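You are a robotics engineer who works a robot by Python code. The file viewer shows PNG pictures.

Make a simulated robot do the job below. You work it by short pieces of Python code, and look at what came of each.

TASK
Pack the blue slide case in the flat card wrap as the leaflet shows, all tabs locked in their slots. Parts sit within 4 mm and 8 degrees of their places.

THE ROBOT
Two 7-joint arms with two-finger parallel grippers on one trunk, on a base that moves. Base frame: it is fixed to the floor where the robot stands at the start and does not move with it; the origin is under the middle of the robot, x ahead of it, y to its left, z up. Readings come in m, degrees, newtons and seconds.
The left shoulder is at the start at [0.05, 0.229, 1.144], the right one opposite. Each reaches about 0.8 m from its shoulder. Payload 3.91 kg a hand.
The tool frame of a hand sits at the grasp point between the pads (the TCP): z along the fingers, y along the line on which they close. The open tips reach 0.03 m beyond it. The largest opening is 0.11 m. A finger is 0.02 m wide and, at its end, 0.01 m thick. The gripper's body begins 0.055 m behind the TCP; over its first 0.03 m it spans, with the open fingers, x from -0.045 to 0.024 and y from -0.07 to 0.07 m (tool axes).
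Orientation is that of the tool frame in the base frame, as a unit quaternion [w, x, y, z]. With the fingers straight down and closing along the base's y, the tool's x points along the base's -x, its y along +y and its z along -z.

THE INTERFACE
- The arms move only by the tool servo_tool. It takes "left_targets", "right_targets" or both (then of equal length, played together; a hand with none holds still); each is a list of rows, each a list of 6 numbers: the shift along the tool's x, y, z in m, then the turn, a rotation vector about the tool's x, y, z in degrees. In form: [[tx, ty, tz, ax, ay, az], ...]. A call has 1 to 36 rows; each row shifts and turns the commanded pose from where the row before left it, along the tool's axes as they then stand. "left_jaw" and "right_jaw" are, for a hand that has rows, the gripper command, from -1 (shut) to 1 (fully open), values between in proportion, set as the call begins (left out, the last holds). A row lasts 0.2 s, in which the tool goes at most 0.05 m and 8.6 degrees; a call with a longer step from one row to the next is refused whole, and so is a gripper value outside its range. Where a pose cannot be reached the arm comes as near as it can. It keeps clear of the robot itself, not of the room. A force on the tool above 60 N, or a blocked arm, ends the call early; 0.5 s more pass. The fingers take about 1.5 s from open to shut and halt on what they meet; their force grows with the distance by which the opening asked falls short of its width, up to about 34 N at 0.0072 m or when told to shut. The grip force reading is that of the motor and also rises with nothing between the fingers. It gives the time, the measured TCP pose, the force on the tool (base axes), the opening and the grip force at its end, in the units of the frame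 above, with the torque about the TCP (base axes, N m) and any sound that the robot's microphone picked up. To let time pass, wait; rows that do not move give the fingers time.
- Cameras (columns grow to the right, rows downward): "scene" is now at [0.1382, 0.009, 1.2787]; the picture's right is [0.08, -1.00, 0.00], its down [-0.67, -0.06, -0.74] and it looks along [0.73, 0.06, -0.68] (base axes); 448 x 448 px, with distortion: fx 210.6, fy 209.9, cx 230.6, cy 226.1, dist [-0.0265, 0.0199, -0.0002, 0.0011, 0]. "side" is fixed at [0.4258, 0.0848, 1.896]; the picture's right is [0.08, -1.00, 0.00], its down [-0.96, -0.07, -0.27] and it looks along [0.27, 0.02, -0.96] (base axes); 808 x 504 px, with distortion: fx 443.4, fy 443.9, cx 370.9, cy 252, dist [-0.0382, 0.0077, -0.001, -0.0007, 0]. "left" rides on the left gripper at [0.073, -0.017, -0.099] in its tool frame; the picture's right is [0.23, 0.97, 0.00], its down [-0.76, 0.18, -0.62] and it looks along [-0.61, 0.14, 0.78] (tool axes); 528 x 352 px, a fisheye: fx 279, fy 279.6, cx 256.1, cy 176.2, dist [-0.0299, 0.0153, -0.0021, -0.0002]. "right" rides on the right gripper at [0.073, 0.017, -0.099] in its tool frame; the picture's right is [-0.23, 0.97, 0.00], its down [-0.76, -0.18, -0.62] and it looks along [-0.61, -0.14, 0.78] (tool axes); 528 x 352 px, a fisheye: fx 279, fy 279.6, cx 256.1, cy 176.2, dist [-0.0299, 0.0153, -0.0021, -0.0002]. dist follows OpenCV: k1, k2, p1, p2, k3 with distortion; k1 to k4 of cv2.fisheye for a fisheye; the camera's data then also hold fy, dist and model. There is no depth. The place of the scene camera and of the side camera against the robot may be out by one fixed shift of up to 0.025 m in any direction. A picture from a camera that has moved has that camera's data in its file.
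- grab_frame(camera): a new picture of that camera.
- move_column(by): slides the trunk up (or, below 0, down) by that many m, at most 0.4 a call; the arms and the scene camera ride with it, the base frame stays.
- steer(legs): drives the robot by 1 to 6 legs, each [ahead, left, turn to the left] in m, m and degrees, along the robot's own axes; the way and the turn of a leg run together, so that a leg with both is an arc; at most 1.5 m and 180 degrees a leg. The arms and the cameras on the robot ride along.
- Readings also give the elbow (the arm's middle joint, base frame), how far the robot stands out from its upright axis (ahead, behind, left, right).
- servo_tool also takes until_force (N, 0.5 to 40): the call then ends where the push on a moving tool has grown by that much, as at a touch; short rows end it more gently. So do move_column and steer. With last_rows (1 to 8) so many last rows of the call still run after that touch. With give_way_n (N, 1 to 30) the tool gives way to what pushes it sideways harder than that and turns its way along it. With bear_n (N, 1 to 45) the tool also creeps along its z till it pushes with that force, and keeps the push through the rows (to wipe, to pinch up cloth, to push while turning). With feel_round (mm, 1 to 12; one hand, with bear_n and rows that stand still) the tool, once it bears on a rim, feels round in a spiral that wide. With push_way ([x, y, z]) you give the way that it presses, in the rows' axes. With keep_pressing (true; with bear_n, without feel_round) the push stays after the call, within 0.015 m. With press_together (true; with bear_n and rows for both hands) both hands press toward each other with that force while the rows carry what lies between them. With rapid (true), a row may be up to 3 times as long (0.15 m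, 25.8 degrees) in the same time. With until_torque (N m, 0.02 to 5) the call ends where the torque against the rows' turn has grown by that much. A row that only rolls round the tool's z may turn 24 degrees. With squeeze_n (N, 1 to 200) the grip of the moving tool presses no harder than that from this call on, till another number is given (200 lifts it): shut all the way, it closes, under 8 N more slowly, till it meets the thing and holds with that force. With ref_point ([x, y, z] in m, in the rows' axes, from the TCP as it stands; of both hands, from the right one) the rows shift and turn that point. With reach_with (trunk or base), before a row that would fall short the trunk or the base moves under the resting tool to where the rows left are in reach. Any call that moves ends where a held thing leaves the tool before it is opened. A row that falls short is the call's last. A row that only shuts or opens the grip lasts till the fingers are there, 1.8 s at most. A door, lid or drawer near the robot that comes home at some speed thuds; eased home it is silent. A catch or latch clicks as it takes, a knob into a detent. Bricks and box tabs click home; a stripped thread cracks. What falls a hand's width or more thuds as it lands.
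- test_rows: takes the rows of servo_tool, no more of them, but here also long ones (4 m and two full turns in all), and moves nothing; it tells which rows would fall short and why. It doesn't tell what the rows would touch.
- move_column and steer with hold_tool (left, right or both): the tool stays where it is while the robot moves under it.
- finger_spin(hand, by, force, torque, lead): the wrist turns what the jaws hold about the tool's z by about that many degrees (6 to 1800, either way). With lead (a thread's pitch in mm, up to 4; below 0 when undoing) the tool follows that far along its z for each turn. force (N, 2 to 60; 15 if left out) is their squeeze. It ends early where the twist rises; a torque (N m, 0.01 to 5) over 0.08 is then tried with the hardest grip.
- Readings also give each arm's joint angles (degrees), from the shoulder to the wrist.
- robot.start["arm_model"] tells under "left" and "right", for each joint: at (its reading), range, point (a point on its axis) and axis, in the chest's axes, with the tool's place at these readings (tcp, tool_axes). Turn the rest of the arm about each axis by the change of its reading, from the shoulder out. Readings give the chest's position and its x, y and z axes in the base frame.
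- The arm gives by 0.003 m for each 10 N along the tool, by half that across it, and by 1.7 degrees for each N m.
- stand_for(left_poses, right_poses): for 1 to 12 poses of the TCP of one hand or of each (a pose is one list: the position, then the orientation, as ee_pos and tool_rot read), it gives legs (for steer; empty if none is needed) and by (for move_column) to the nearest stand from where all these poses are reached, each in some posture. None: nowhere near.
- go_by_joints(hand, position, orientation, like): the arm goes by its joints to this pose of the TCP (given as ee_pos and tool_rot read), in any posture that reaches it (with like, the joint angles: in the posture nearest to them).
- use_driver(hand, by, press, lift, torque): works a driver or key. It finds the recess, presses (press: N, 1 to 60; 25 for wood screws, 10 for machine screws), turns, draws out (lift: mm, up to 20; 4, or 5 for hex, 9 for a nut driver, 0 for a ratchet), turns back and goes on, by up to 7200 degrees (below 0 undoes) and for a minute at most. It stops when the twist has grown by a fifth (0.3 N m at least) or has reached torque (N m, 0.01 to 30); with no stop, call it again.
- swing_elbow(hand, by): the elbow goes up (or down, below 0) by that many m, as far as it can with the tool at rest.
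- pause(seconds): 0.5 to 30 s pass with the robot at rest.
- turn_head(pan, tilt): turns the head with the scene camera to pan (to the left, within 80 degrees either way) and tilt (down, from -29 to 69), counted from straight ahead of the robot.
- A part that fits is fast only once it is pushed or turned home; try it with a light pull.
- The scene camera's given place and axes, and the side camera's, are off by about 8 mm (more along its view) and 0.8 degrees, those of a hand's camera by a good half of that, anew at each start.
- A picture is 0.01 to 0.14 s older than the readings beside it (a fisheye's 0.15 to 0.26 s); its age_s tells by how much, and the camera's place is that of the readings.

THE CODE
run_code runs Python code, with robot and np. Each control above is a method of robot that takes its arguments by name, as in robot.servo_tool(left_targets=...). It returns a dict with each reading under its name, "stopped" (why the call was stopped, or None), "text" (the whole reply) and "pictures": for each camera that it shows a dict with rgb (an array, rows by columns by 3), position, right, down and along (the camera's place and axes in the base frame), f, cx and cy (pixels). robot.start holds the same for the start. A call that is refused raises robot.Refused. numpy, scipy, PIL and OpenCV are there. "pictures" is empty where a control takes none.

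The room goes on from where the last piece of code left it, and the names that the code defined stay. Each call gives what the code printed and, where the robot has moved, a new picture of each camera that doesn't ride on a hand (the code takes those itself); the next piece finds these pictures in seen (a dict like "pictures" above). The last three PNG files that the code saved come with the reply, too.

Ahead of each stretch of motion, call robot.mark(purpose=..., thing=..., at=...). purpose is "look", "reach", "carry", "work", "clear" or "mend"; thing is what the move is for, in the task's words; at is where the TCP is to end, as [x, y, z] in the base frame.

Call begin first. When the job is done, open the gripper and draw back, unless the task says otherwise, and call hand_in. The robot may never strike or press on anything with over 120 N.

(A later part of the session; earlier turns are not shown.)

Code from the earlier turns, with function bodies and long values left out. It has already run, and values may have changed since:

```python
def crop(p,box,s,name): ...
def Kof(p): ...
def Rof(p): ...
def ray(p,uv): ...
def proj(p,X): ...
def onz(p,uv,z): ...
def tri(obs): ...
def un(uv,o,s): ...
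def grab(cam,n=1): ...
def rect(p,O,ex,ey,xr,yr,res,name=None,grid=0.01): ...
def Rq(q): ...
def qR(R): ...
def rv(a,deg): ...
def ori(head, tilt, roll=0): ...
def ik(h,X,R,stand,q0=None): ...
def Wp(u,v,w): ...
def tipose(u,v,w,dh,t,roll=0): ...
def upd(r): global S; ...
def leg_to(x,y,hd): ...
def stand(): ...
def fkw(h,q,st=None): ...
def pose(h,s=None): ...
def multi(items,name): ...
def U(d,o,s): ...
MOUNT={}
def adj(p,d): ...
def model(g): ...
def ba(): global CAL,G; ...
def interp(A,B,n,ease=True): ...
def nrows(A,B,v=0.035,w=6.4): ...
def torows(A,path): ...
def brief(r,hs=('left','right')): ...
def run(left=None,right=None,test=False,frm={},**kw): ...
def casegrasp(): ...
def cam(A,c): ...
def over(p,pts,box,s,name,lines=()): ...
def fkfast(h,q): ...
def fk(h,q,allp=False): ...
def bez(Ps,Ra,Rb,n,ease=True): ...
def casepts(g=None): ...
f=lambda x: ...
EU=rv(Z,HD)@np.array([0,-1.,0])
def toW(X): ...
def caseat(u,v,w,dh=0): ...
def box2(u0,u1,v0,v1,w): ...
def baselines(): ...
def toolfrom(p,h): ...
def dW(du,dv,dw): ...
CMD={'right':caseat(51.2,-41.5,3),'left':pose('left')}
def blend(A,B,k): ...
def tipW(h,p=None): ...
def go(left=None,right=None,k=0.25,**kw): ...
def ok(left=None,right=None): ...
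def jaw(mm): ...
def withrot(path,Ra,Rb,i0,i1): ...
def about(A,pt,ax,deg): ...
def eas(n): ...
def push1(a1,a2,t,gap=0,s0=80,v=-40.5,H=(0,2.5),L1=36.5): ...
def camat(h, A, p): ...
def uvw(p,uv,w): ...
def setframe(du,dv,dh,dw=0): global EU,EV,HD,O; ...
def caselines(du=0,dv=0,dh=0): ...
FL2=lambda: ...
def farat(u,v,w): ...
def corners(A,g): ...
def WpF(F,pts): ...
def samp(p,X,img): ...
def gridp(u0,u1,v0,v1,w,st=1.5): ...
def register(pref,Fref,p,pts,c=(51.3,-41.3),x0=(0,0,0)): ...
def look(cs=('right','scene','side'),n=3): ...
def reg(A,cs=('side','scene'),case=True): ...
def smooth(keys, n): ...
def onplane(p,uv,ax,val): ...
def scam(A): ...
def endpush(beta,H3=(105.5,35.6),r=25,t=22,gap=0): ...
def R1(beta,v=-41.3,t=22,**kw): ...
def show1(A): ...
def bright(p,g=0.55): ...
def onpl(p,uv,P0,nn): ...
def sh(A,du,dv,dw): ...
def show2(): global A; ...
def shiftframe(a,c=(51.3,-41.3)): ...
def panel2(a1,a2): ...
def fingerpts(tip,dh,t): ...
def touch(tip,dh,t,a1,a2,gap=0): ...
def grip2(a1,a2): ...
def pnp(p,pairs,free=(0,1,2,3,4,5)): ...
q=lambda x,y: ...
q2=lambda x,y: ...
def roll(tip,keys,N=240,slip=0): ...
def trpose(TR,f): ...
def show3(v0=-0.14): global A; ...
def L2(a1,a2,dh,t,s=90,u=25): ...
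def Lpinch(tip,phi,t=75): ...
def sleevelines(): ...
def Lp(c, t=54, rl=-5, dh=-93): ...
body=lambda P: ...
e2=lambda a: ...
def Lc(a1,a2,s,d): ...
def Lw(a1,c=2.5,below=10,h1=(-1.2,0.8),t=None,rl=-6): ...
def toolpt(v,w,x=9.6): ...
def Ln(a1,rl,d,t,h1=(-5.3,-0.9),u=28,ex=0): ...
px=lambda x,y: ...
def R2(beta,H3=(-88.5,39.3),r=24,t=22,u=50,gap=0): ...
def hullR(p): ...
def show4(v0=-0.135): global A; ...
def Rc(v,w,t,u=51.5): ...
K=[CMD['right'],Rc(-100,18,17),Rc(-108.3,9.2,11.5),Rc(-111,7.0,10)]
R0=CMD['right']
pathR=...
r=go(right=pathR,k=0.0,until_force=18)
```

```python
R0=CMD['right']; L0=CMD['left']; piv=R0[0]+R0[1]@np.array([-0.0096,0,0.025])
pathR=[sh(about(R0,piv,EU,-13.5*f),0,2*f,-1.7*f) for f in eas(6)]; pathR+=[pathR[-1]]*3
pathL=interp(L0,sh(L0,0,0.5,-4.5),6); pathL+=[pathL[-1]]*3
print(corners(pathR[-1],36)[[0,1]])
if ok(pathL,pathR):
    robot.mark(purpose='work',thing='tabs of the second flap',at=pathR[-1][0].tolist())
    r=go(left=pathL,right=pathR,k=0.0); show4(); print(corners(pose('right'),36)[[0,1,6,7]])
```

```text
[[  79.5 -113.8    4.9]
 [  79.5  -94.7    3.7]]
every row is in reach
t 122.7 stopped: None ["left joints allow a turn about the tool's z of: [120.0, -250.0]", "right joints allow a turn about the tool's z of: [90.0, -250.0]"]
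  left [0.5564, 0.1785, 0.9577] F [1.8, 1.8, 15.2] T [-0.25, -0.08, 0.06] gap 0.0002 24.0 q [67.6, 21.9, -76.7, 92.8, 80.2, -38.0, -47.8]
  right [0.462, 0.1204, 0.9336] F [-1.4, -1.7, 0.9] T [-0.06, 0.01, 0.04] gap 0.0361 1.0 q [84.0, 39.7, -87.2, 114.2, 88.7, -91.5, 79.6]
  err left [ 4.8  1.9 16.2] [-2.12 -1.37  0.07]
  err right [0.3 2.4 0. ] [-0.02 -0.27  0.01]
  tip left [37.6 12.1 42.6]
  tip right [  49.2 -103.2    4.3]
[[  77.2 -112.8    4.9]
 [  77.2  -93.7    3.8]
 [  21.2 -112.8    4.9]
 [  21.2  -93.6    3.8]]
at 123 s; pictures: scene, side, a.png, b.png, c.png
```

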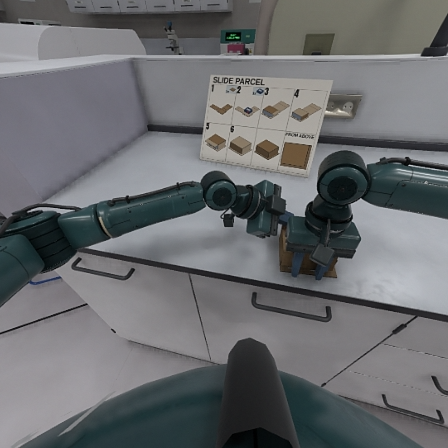

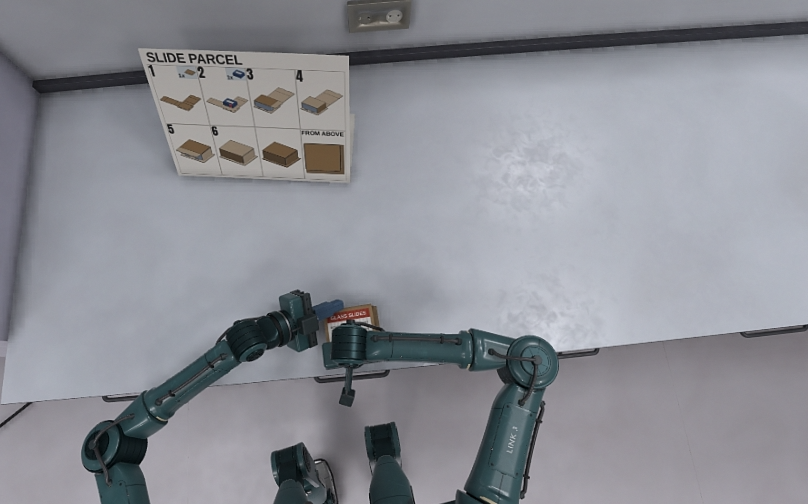

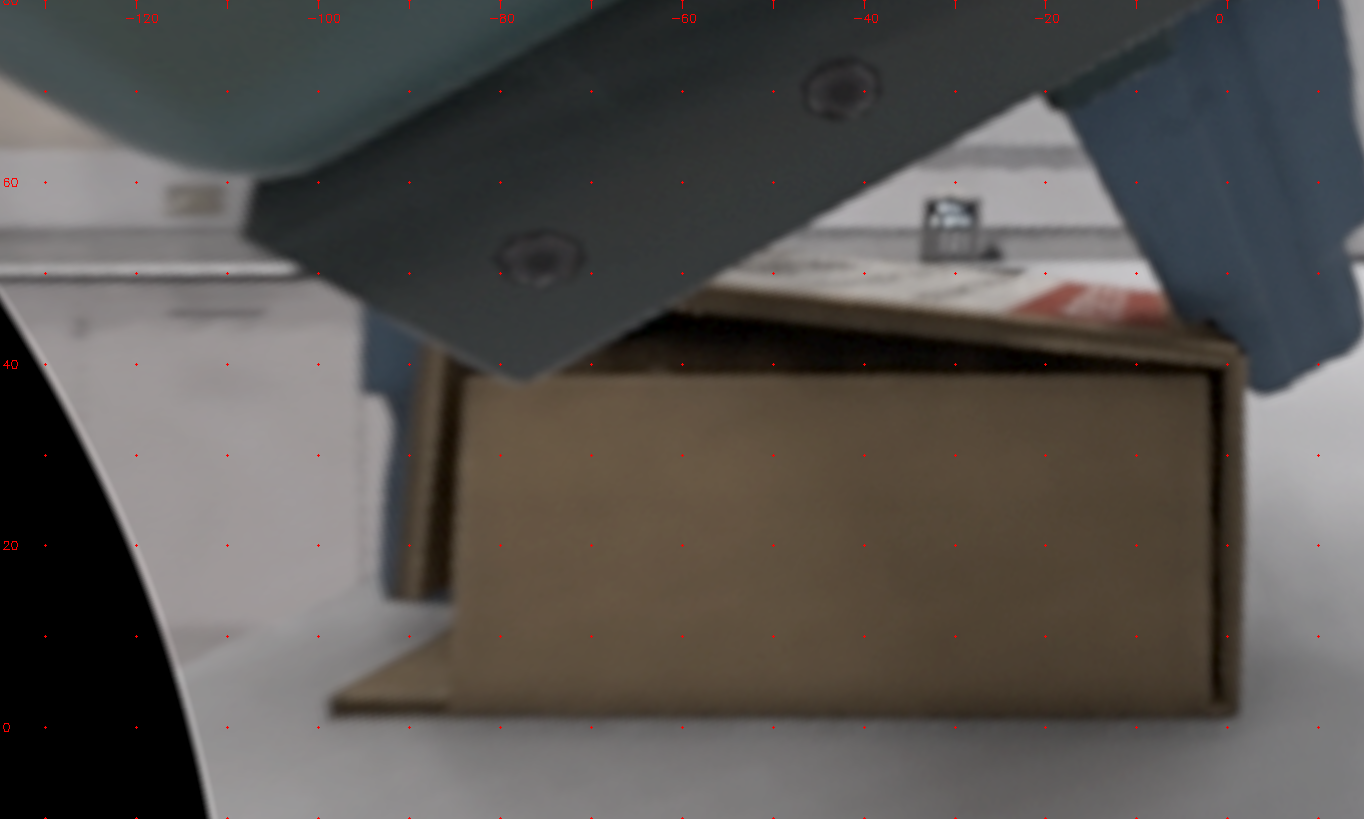

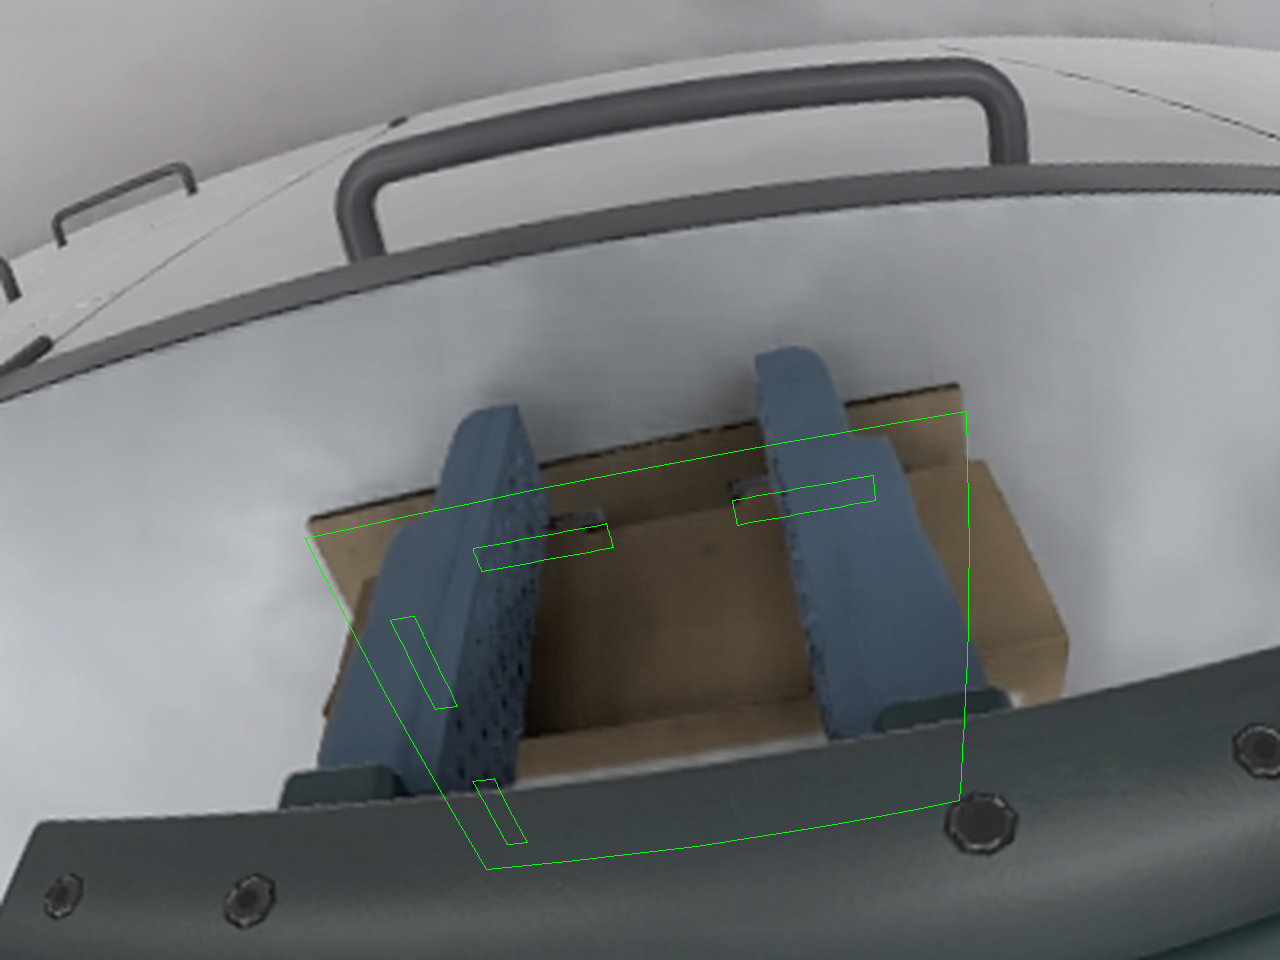

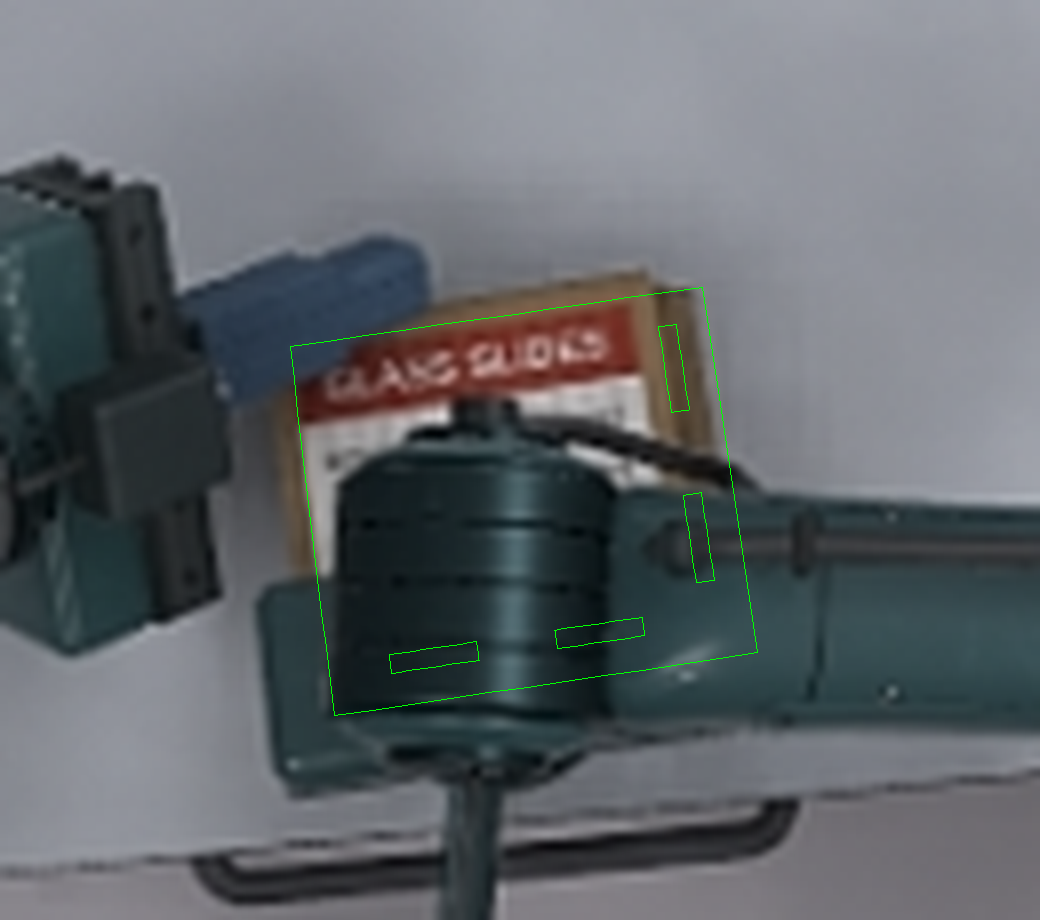

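```python
CMD['left']=sh(pose('left'),0.6,-0.9,-6.8); L0=CMD['left']; R0=CMD['right']
print(corners(pose('left'),0)[0],corners(L0,0)[0])
piv=R0[0]+R0[1]@np.array([-0.0096,0,0.03])
Ra=sh(about(R0,piv,EU,2.5),0,2.9,0.3); Rb=sh(Ra,0,0,-5.0)
c0=corners(L0,0)[0]
K=[L0,Lp((c0[0]-1,c0[1]-2.5,41),t=51.5,rl=25,dh=-91),Lp((28,-6,48),t=54,rl=22,dh=-90),Lp((24,-26,50.5),t=57,rl=17,dh=-90),Lp((24,-40,44.5),t=57,rl=15,dh=-90)]
pathL=[L0]*4+smooth(K,9); pathR=interp(R0,Ra,2)+interp(Ra,Rb,2); pathL+=[pathL[-1]]*2; pathR+=[Rb]*(len(pathL)-len(pathR))
for p in pathL[3:]: print(corners(p,0)[0],[toW(p[0]+p[1]@np.array(q)/1000).round() for q in ((-45,-17,-55),(-24,-65,-70),(73,-17,-99))])
ok(pathL+[sh(pathL[-1],0,-3,-13)],pathR+[Rb])
```

```text
[31.7  7.2 31. ] [32.3  6.3 24.2]
[32.3  6.3 24.2] [array([ -3., -46., 103.]), array([-28., -84.,  73.]), array([-109.,  -12.,   45.])]
[32.6  6.3 28.4] [array([ -2., -45., 109.]), array([-27., -83.,  80.]), array([-109.,  -11.,   50.])]
[32.6  5.9 34.6] [array([ -1., -43., 117.]), array([-27., -82.,  89.]), array([-108.,  -12.,   58.])]
[31.2  3.1 41.1] [array([ -2., -43., 125.]), array([-27., -83.,  99.]), array([-109.,  -14.,   67.])]
[28.8 -4.  46.7] [array([ -7., -47., 131.]), array([-32., -88., 105.]), array([-113.,  -20.,   68.])]
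[ 26.  -13.4  49.9] [array([-12., -52., 135.]), array([-37., -94., 110.]), array([-116.,  -28.,   68.])]
[ 24.3 -22.9  50.7] [array([-16., -58., 137.]), array([ -41., -101.,  113.]), array([-118.,  -35.,   66.])]
[ 23.7 -30.8  49. ] [array([-18., -63., 135.]), array([ -42., -107.,  113.]), array([-119.,  -42.,   63.])]
[ 23.8 -36.7  46.4] [array([-18., -68., 133.]), array([ -42., -112.,  111.]), array([-119.,  -48.,   61.])]
[ 24.  -40.5  44.4] [array([-18., -71., 132.]), array([ -42., -115.,  110.]), array([-119.,  -52.,   59.])]
[ 24.  -40.5  44.4] [array([-18., -71., 132.]), array([ -42., -115.,  110.]), array([-119.,  -52.,   59.])]
[ 24.  -40.5  44.4] [array([-18., -71., 132.]), array([ -42., -115.,  110.]), array([-119.,  -52.,   59.])]
every row is in reach
at 123 s; pictures: scene, side
```

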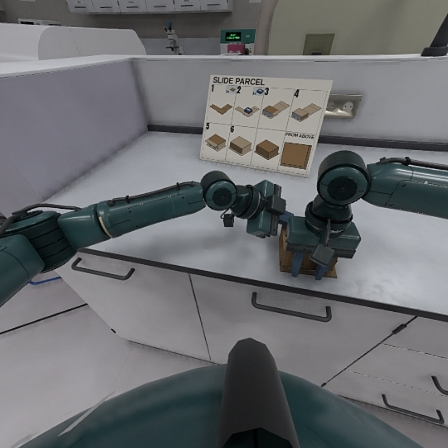

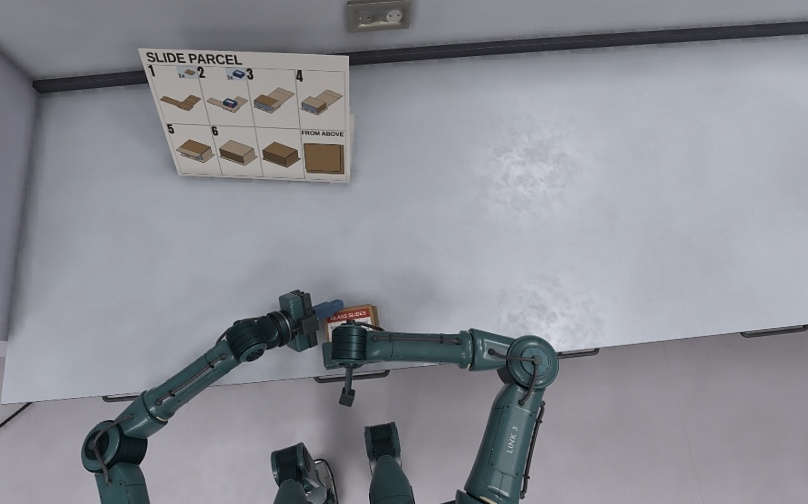

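```python
K=[L0,Lp((c0[0]-1.5,c0[1]-2.5,41),t=52,rl=25,dh=-91),Lp((27,-6,48),t=56,rl=22,dh=-90),Lp((23,-26,50.5),t=60,rl=17,dh=-90),Lp((23,-40,44),t=60,rl=15,dh=-90)]
pathL=[L0]*4+smooth(K,9); pathR=interp(R0,Ra,2)+interp(Ra,Rb,2); pathL+=[pathL[-1]]*2; pathR+=[Rb]*(len(pathL)-len(pathR))
if ok(pathL,pathR):
    robot.mark(purpose='reach',thing='top of the second flap',at=pathL[-1][0].tolist())
    r=go(left=pathL,right=pathR,k=0.0); show4(); print(corners(pose('right'),36)[[0,1,6,7]],corners(pose('left'),0)[0])
```

```text
every row is in reach
t 125.8 stopped: None ["left joints allow a turn about the tool's z of: [120.0, -260.0]", "right joints allow a turn about the tool's z of: [90.0, -250.0]"]
  left [0.535, 0.1938, 0.9725] F [50.0, 10.9, 3.2] T [0.25, -0.94, 1.12] gap 0.0002 22.8 q [65.0, 25.9, -71.7, 95.9, 90.9, -41.3, -45.8]
  right [0.451, 0.1195, 0.9332] F [-38.9, -8.6, 15.0] T [0.37, -1.03, 1.32] gap 0.0362 1.0 q [84.3, 40.2, -87.8, 118.9, 85.2, -90.5, 80.1]
  err left [20.5 12.8  4.2] [-3.72  1.73  0.29]
  err right [-12.2   1.2   4.7] [-0.29 -1.27 -3.44]
  tip left [19.4 -8.1 58.5]
  tip right [  47.5 -112.3    3.9]
[[  76.  -120.2    3.7]
 [  74.8 -101.1    3.8]
 [  20.1 -123.6    4. ]
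 [  18.9 -104.4    4.1]] [ 14.9 -15.4  47.7]
at 126 s; pictures: scene, side, a.png, b.png, c.png
```

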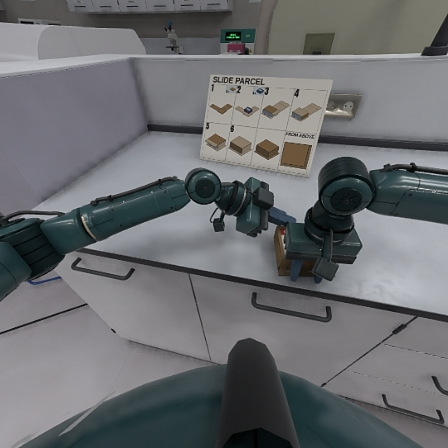

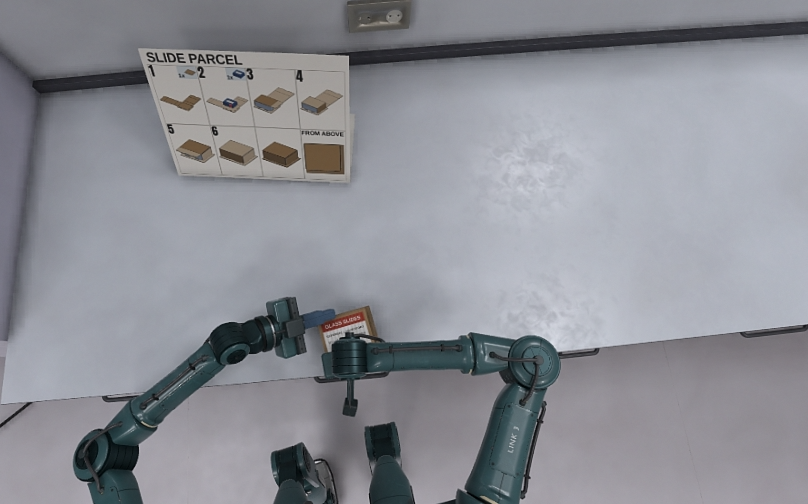

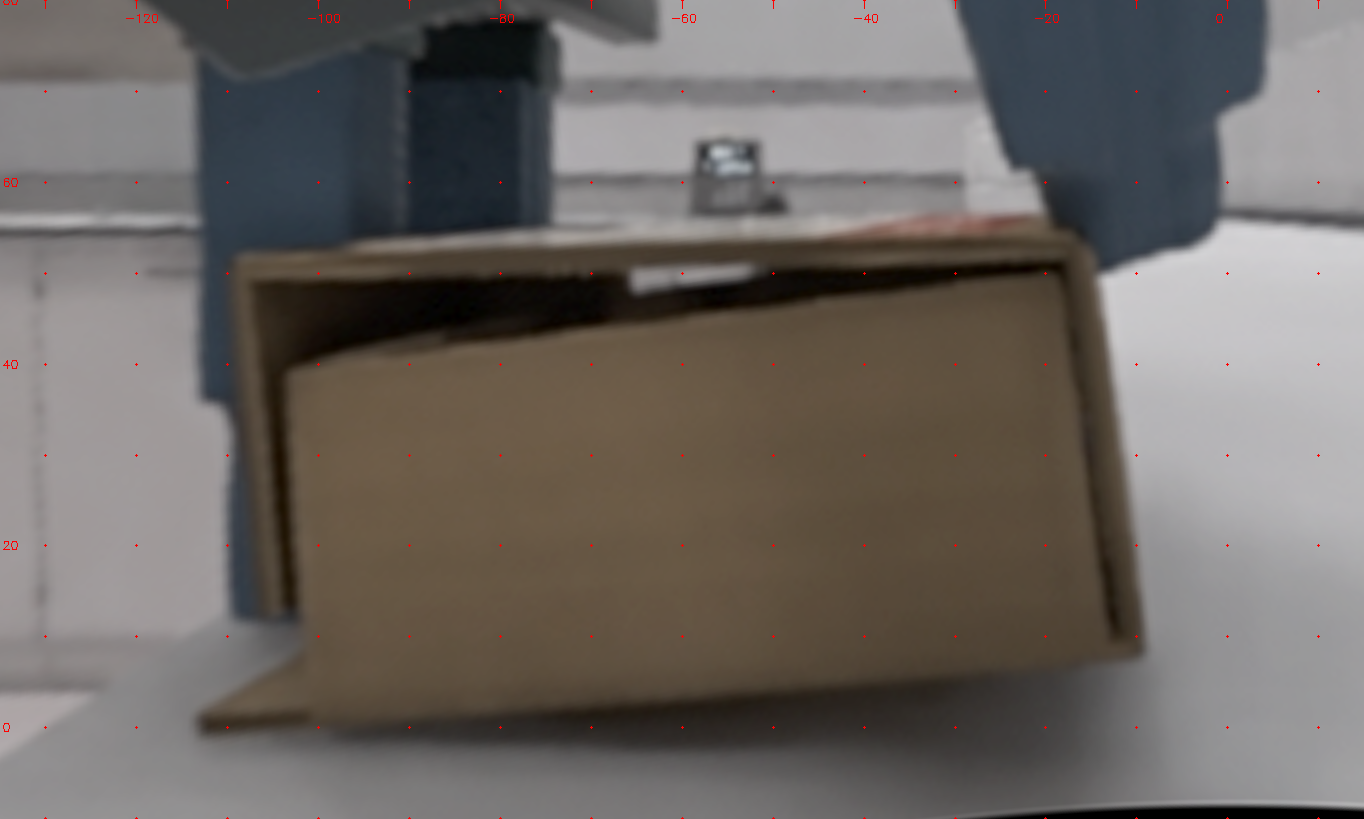

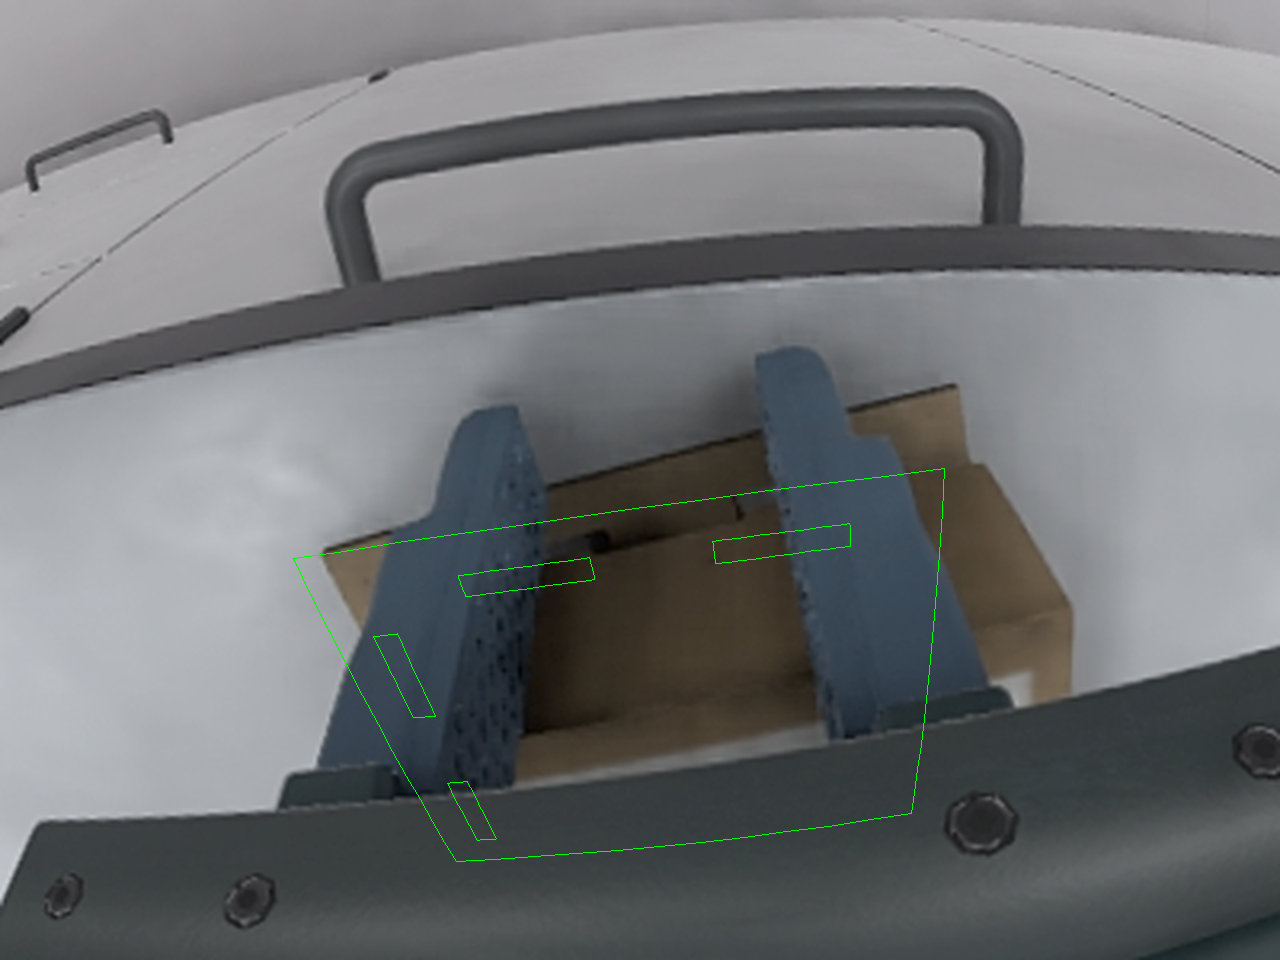

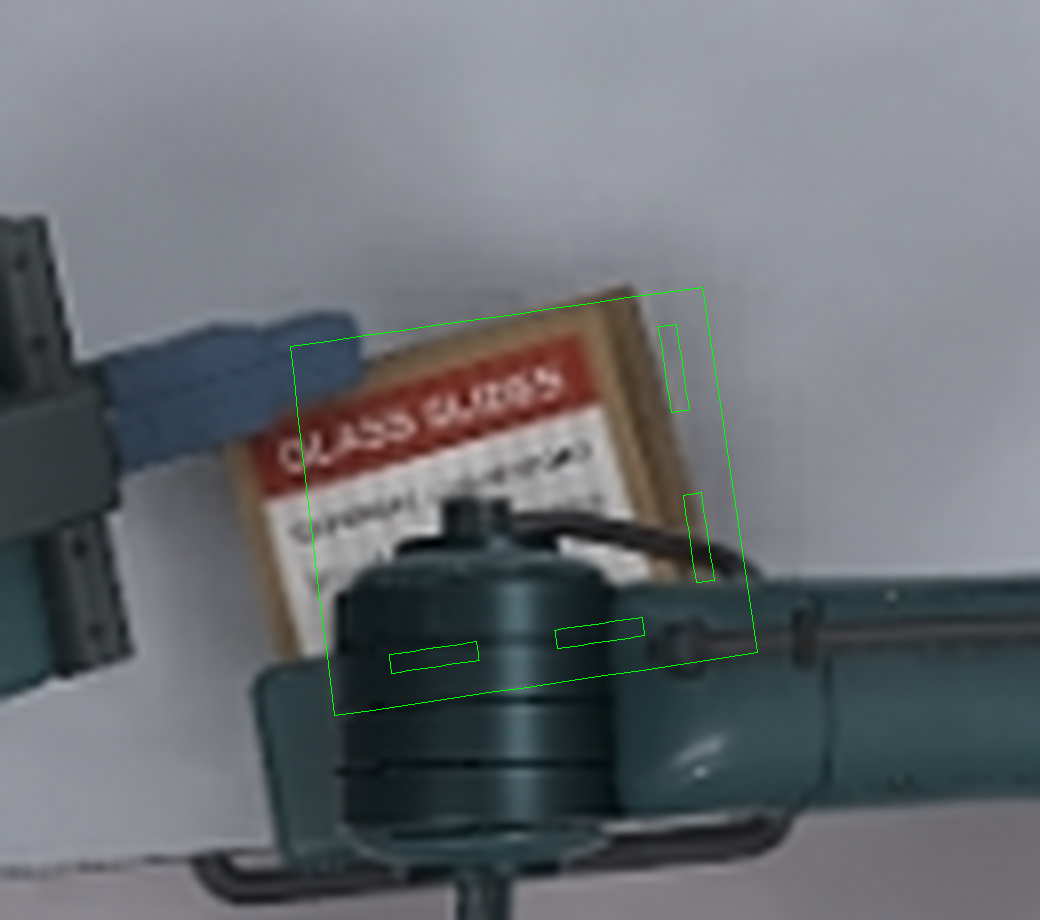

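```python
K=[CMD['left'],Lp((26,-18,42),t=59,rl=15,dh=-90),Lp((30,3.5,36),t=57,rl=15,dh=-90)]
pathL=smooth(K,6); pathL+=[pathL[-1]]*2
print(toW(pathL[-1][0]+pathL[-1][1]@MOUNT['left']['position']))
robot.mark(purpose='mend',thing='card wrap',at=pathL[-1][0].tolist())
r=go(left=pathL,k=0.0); brief(r,['right']); show4(); print(corners(pose('right'),36)[[0,1,6,7]],corners(pose('left'),0)[0])
```

```text
[-113.0247   -8.1874   50.6402]
t 127.7 stopped: None ["left joints allow a turn about the tool's z of: [120.0, -260.0]"]
  left [0.5574, 0.1835, 0.9612] F [1.5, 0.1, 2.7] T [-0.07, -0.06, 0.05] gap 0.0002 23.7 q [67.4, 19.9, -72.4, 85.3, 97.4, -46.6, -52.8]
  err left [-1.1  0.9 -0.1] [ 0.66  0.83 -0.12]
  tip left [33.9  9.5 45.7]
t 127.7 stopped: None ["left joints allow a turn about the tool's z of: [120.0, -260.0]"]
  right [0.4624, 0.1201, 0.9339] F [-5.7, -1.2, 9.6] T [-0.05, 0.09, 0.07] gap 0.036 0.7 q [84.3, 39.9, -87.4, 115.8, 86.5, -91.1, 80.7]
[[  77.6 -111.1    4.7]
 [  77.6  -91.9    4.5]
 [  21.6 -111.3    4.7]
 [  21.6  -92.1    4.4]] [28.5  1.9 35.4]
at 128 s; pictures: scene, side, a.png, b.png, c.png
```

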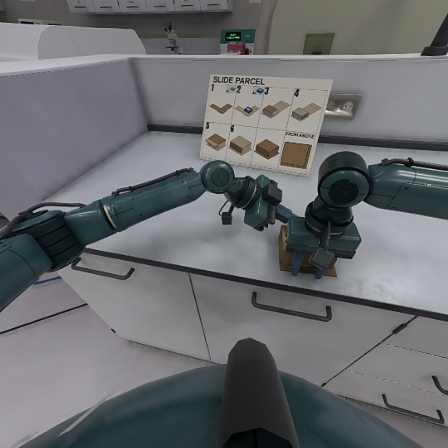

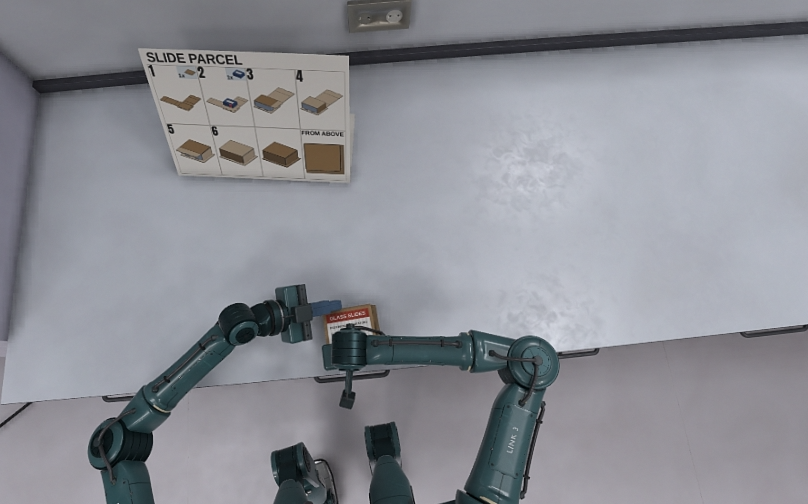

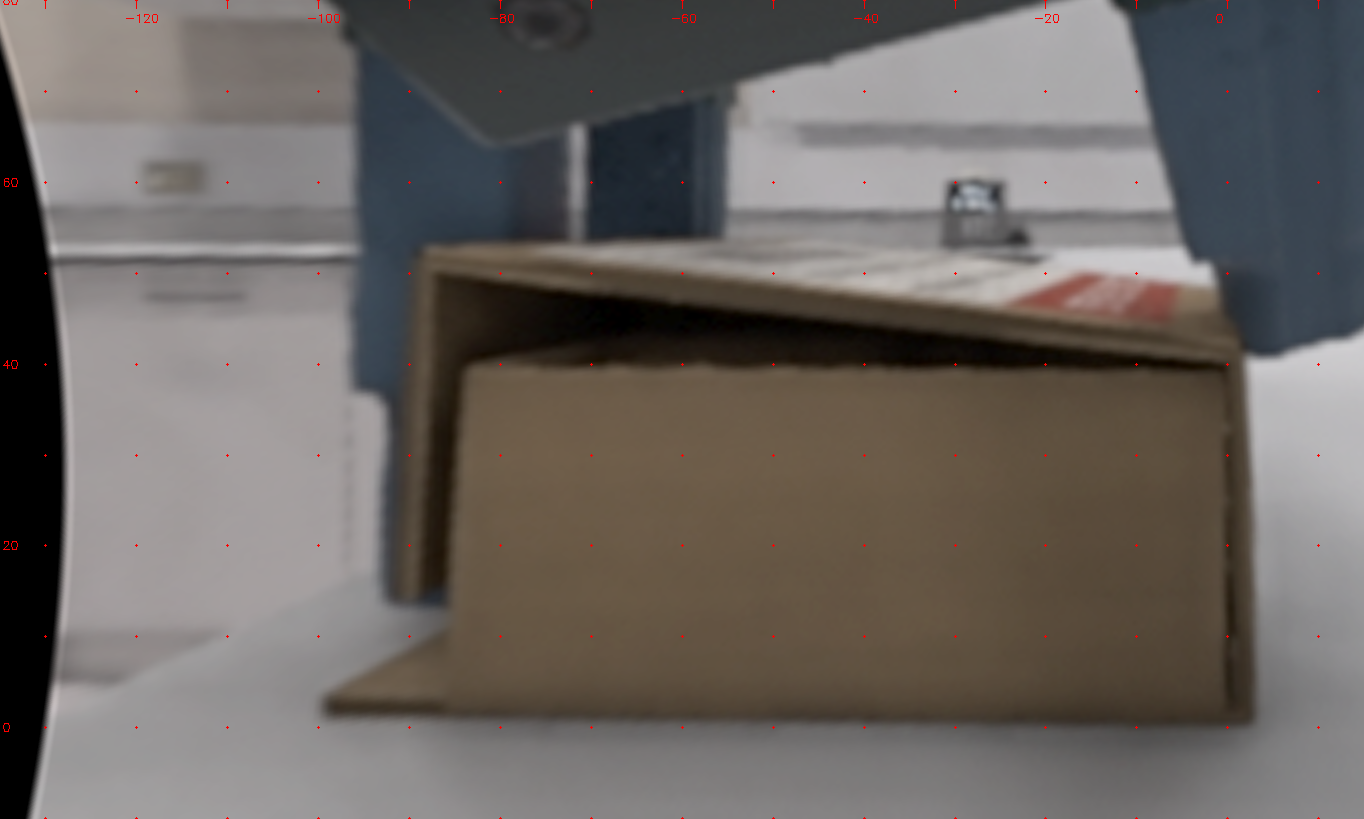

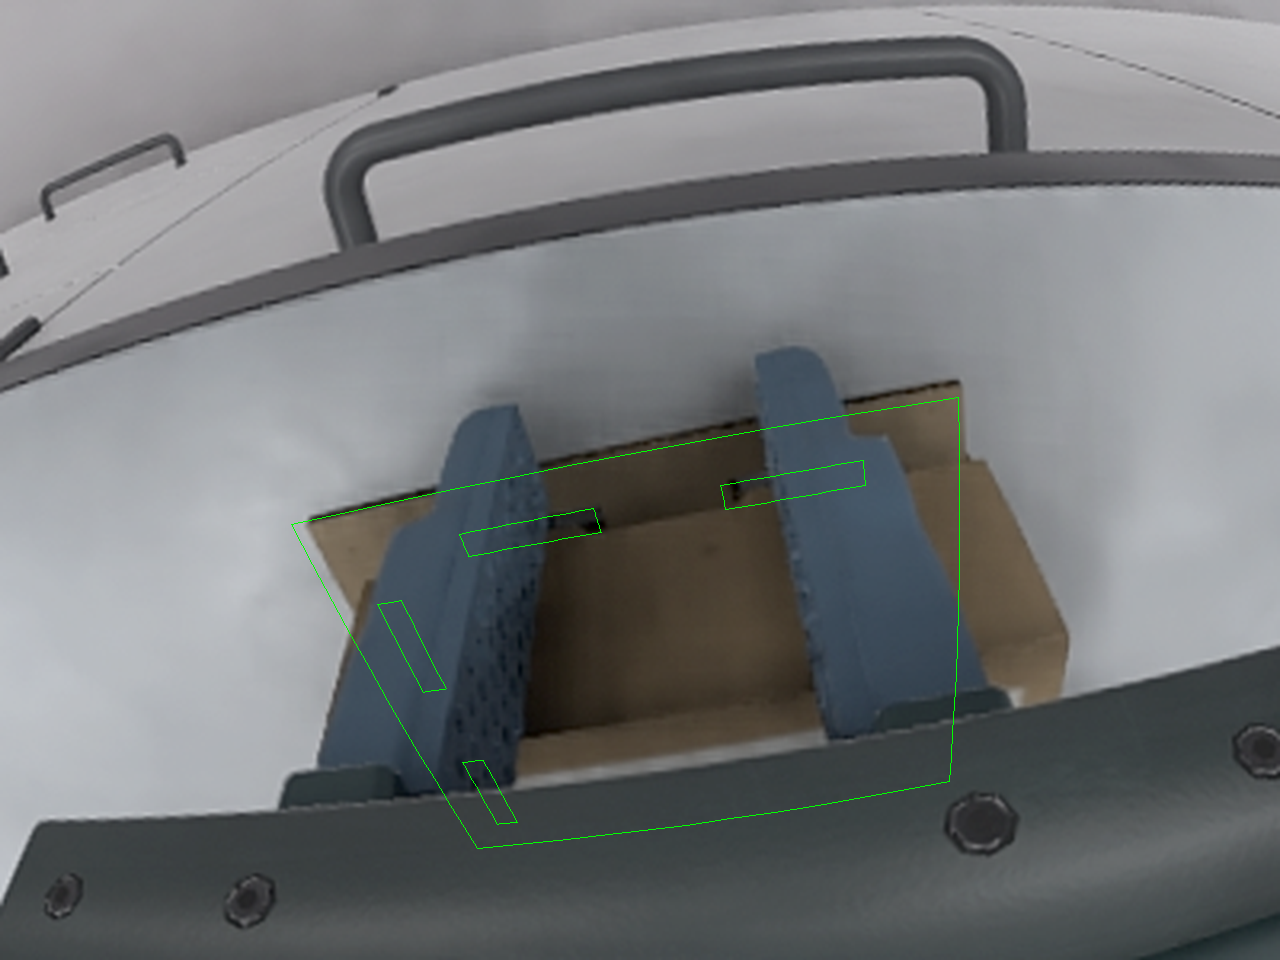

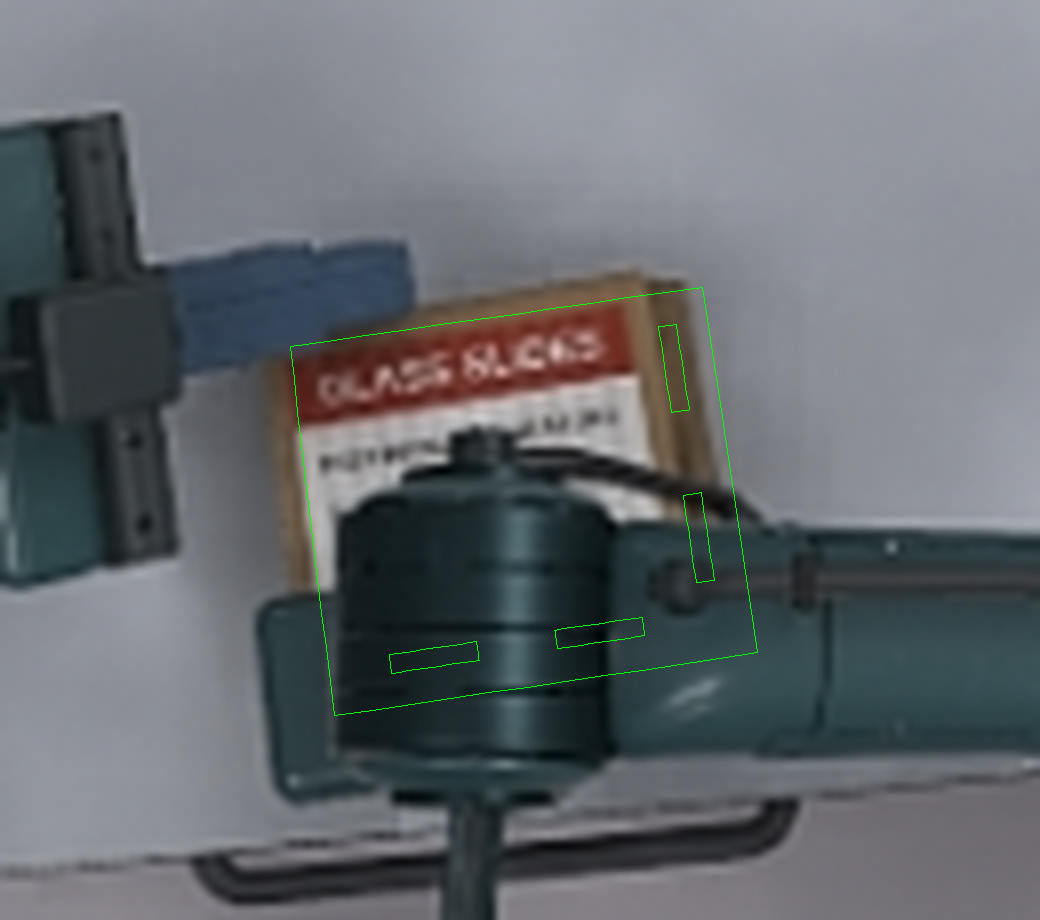

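```python
R0=CMD['right']
pathR=[sh(R0,0,*d) for d in [(-0.3,3),(0,5.2),(1.2,5.4),(2.1,5.0),(2.1,2.2),(2.1,0),(2.1,0),(2.1,0)]]
robot.mark(purpose='work',thing='tabs of the second flap',at=pathR[-1][0].tolist())
r=go(right=pathR,k=0.0); brief(r,['left']); show4(); print(corners(pose('right'),36)[[0,1,6,7]],corners(pose('left'),0)[0])
```

```text
t 129.4 stopped: None ["right joints allow a turn about the tool's z of: [90.0, -250.0]"]
  right [0.4647, 0.1201, 0.9325] F [-7.6, -1.4, 9.7] T [-0.03, 0.05, 0.06] gap 0.036 0.3 q [84.2, 39.9, -87.3, 115.4, 86.3, -91.1, 80.2]
  err right [-0.5  1.3  4. ] [-0.08 -0.32 -0.2 ]
  tip right [ 50.1 -99.3   3.2]
t 129.4 stopped: None ["right joints allow a turn about the tool's z of: [90.0, -250.0]"]
  left [0.559, 0.185, 0.9619] F [3.4, 0.0, 2.2] T [-0.04, -0.06, 0.07] gap 0.0002 23.9 q [67.3, 19.8, -72.4, 85.2, 97.2, -46.4, -52.8]
[[  78.1 -108.8    3.3]
 [  78.   -89.6    3. ]
 [  22.1 -109.     3.3]
 [  22.   -89.8    3.1]] [27.4  3.9 36.1]
at 129 s; pictures: scene, side, a.png, b.png, c.png
```

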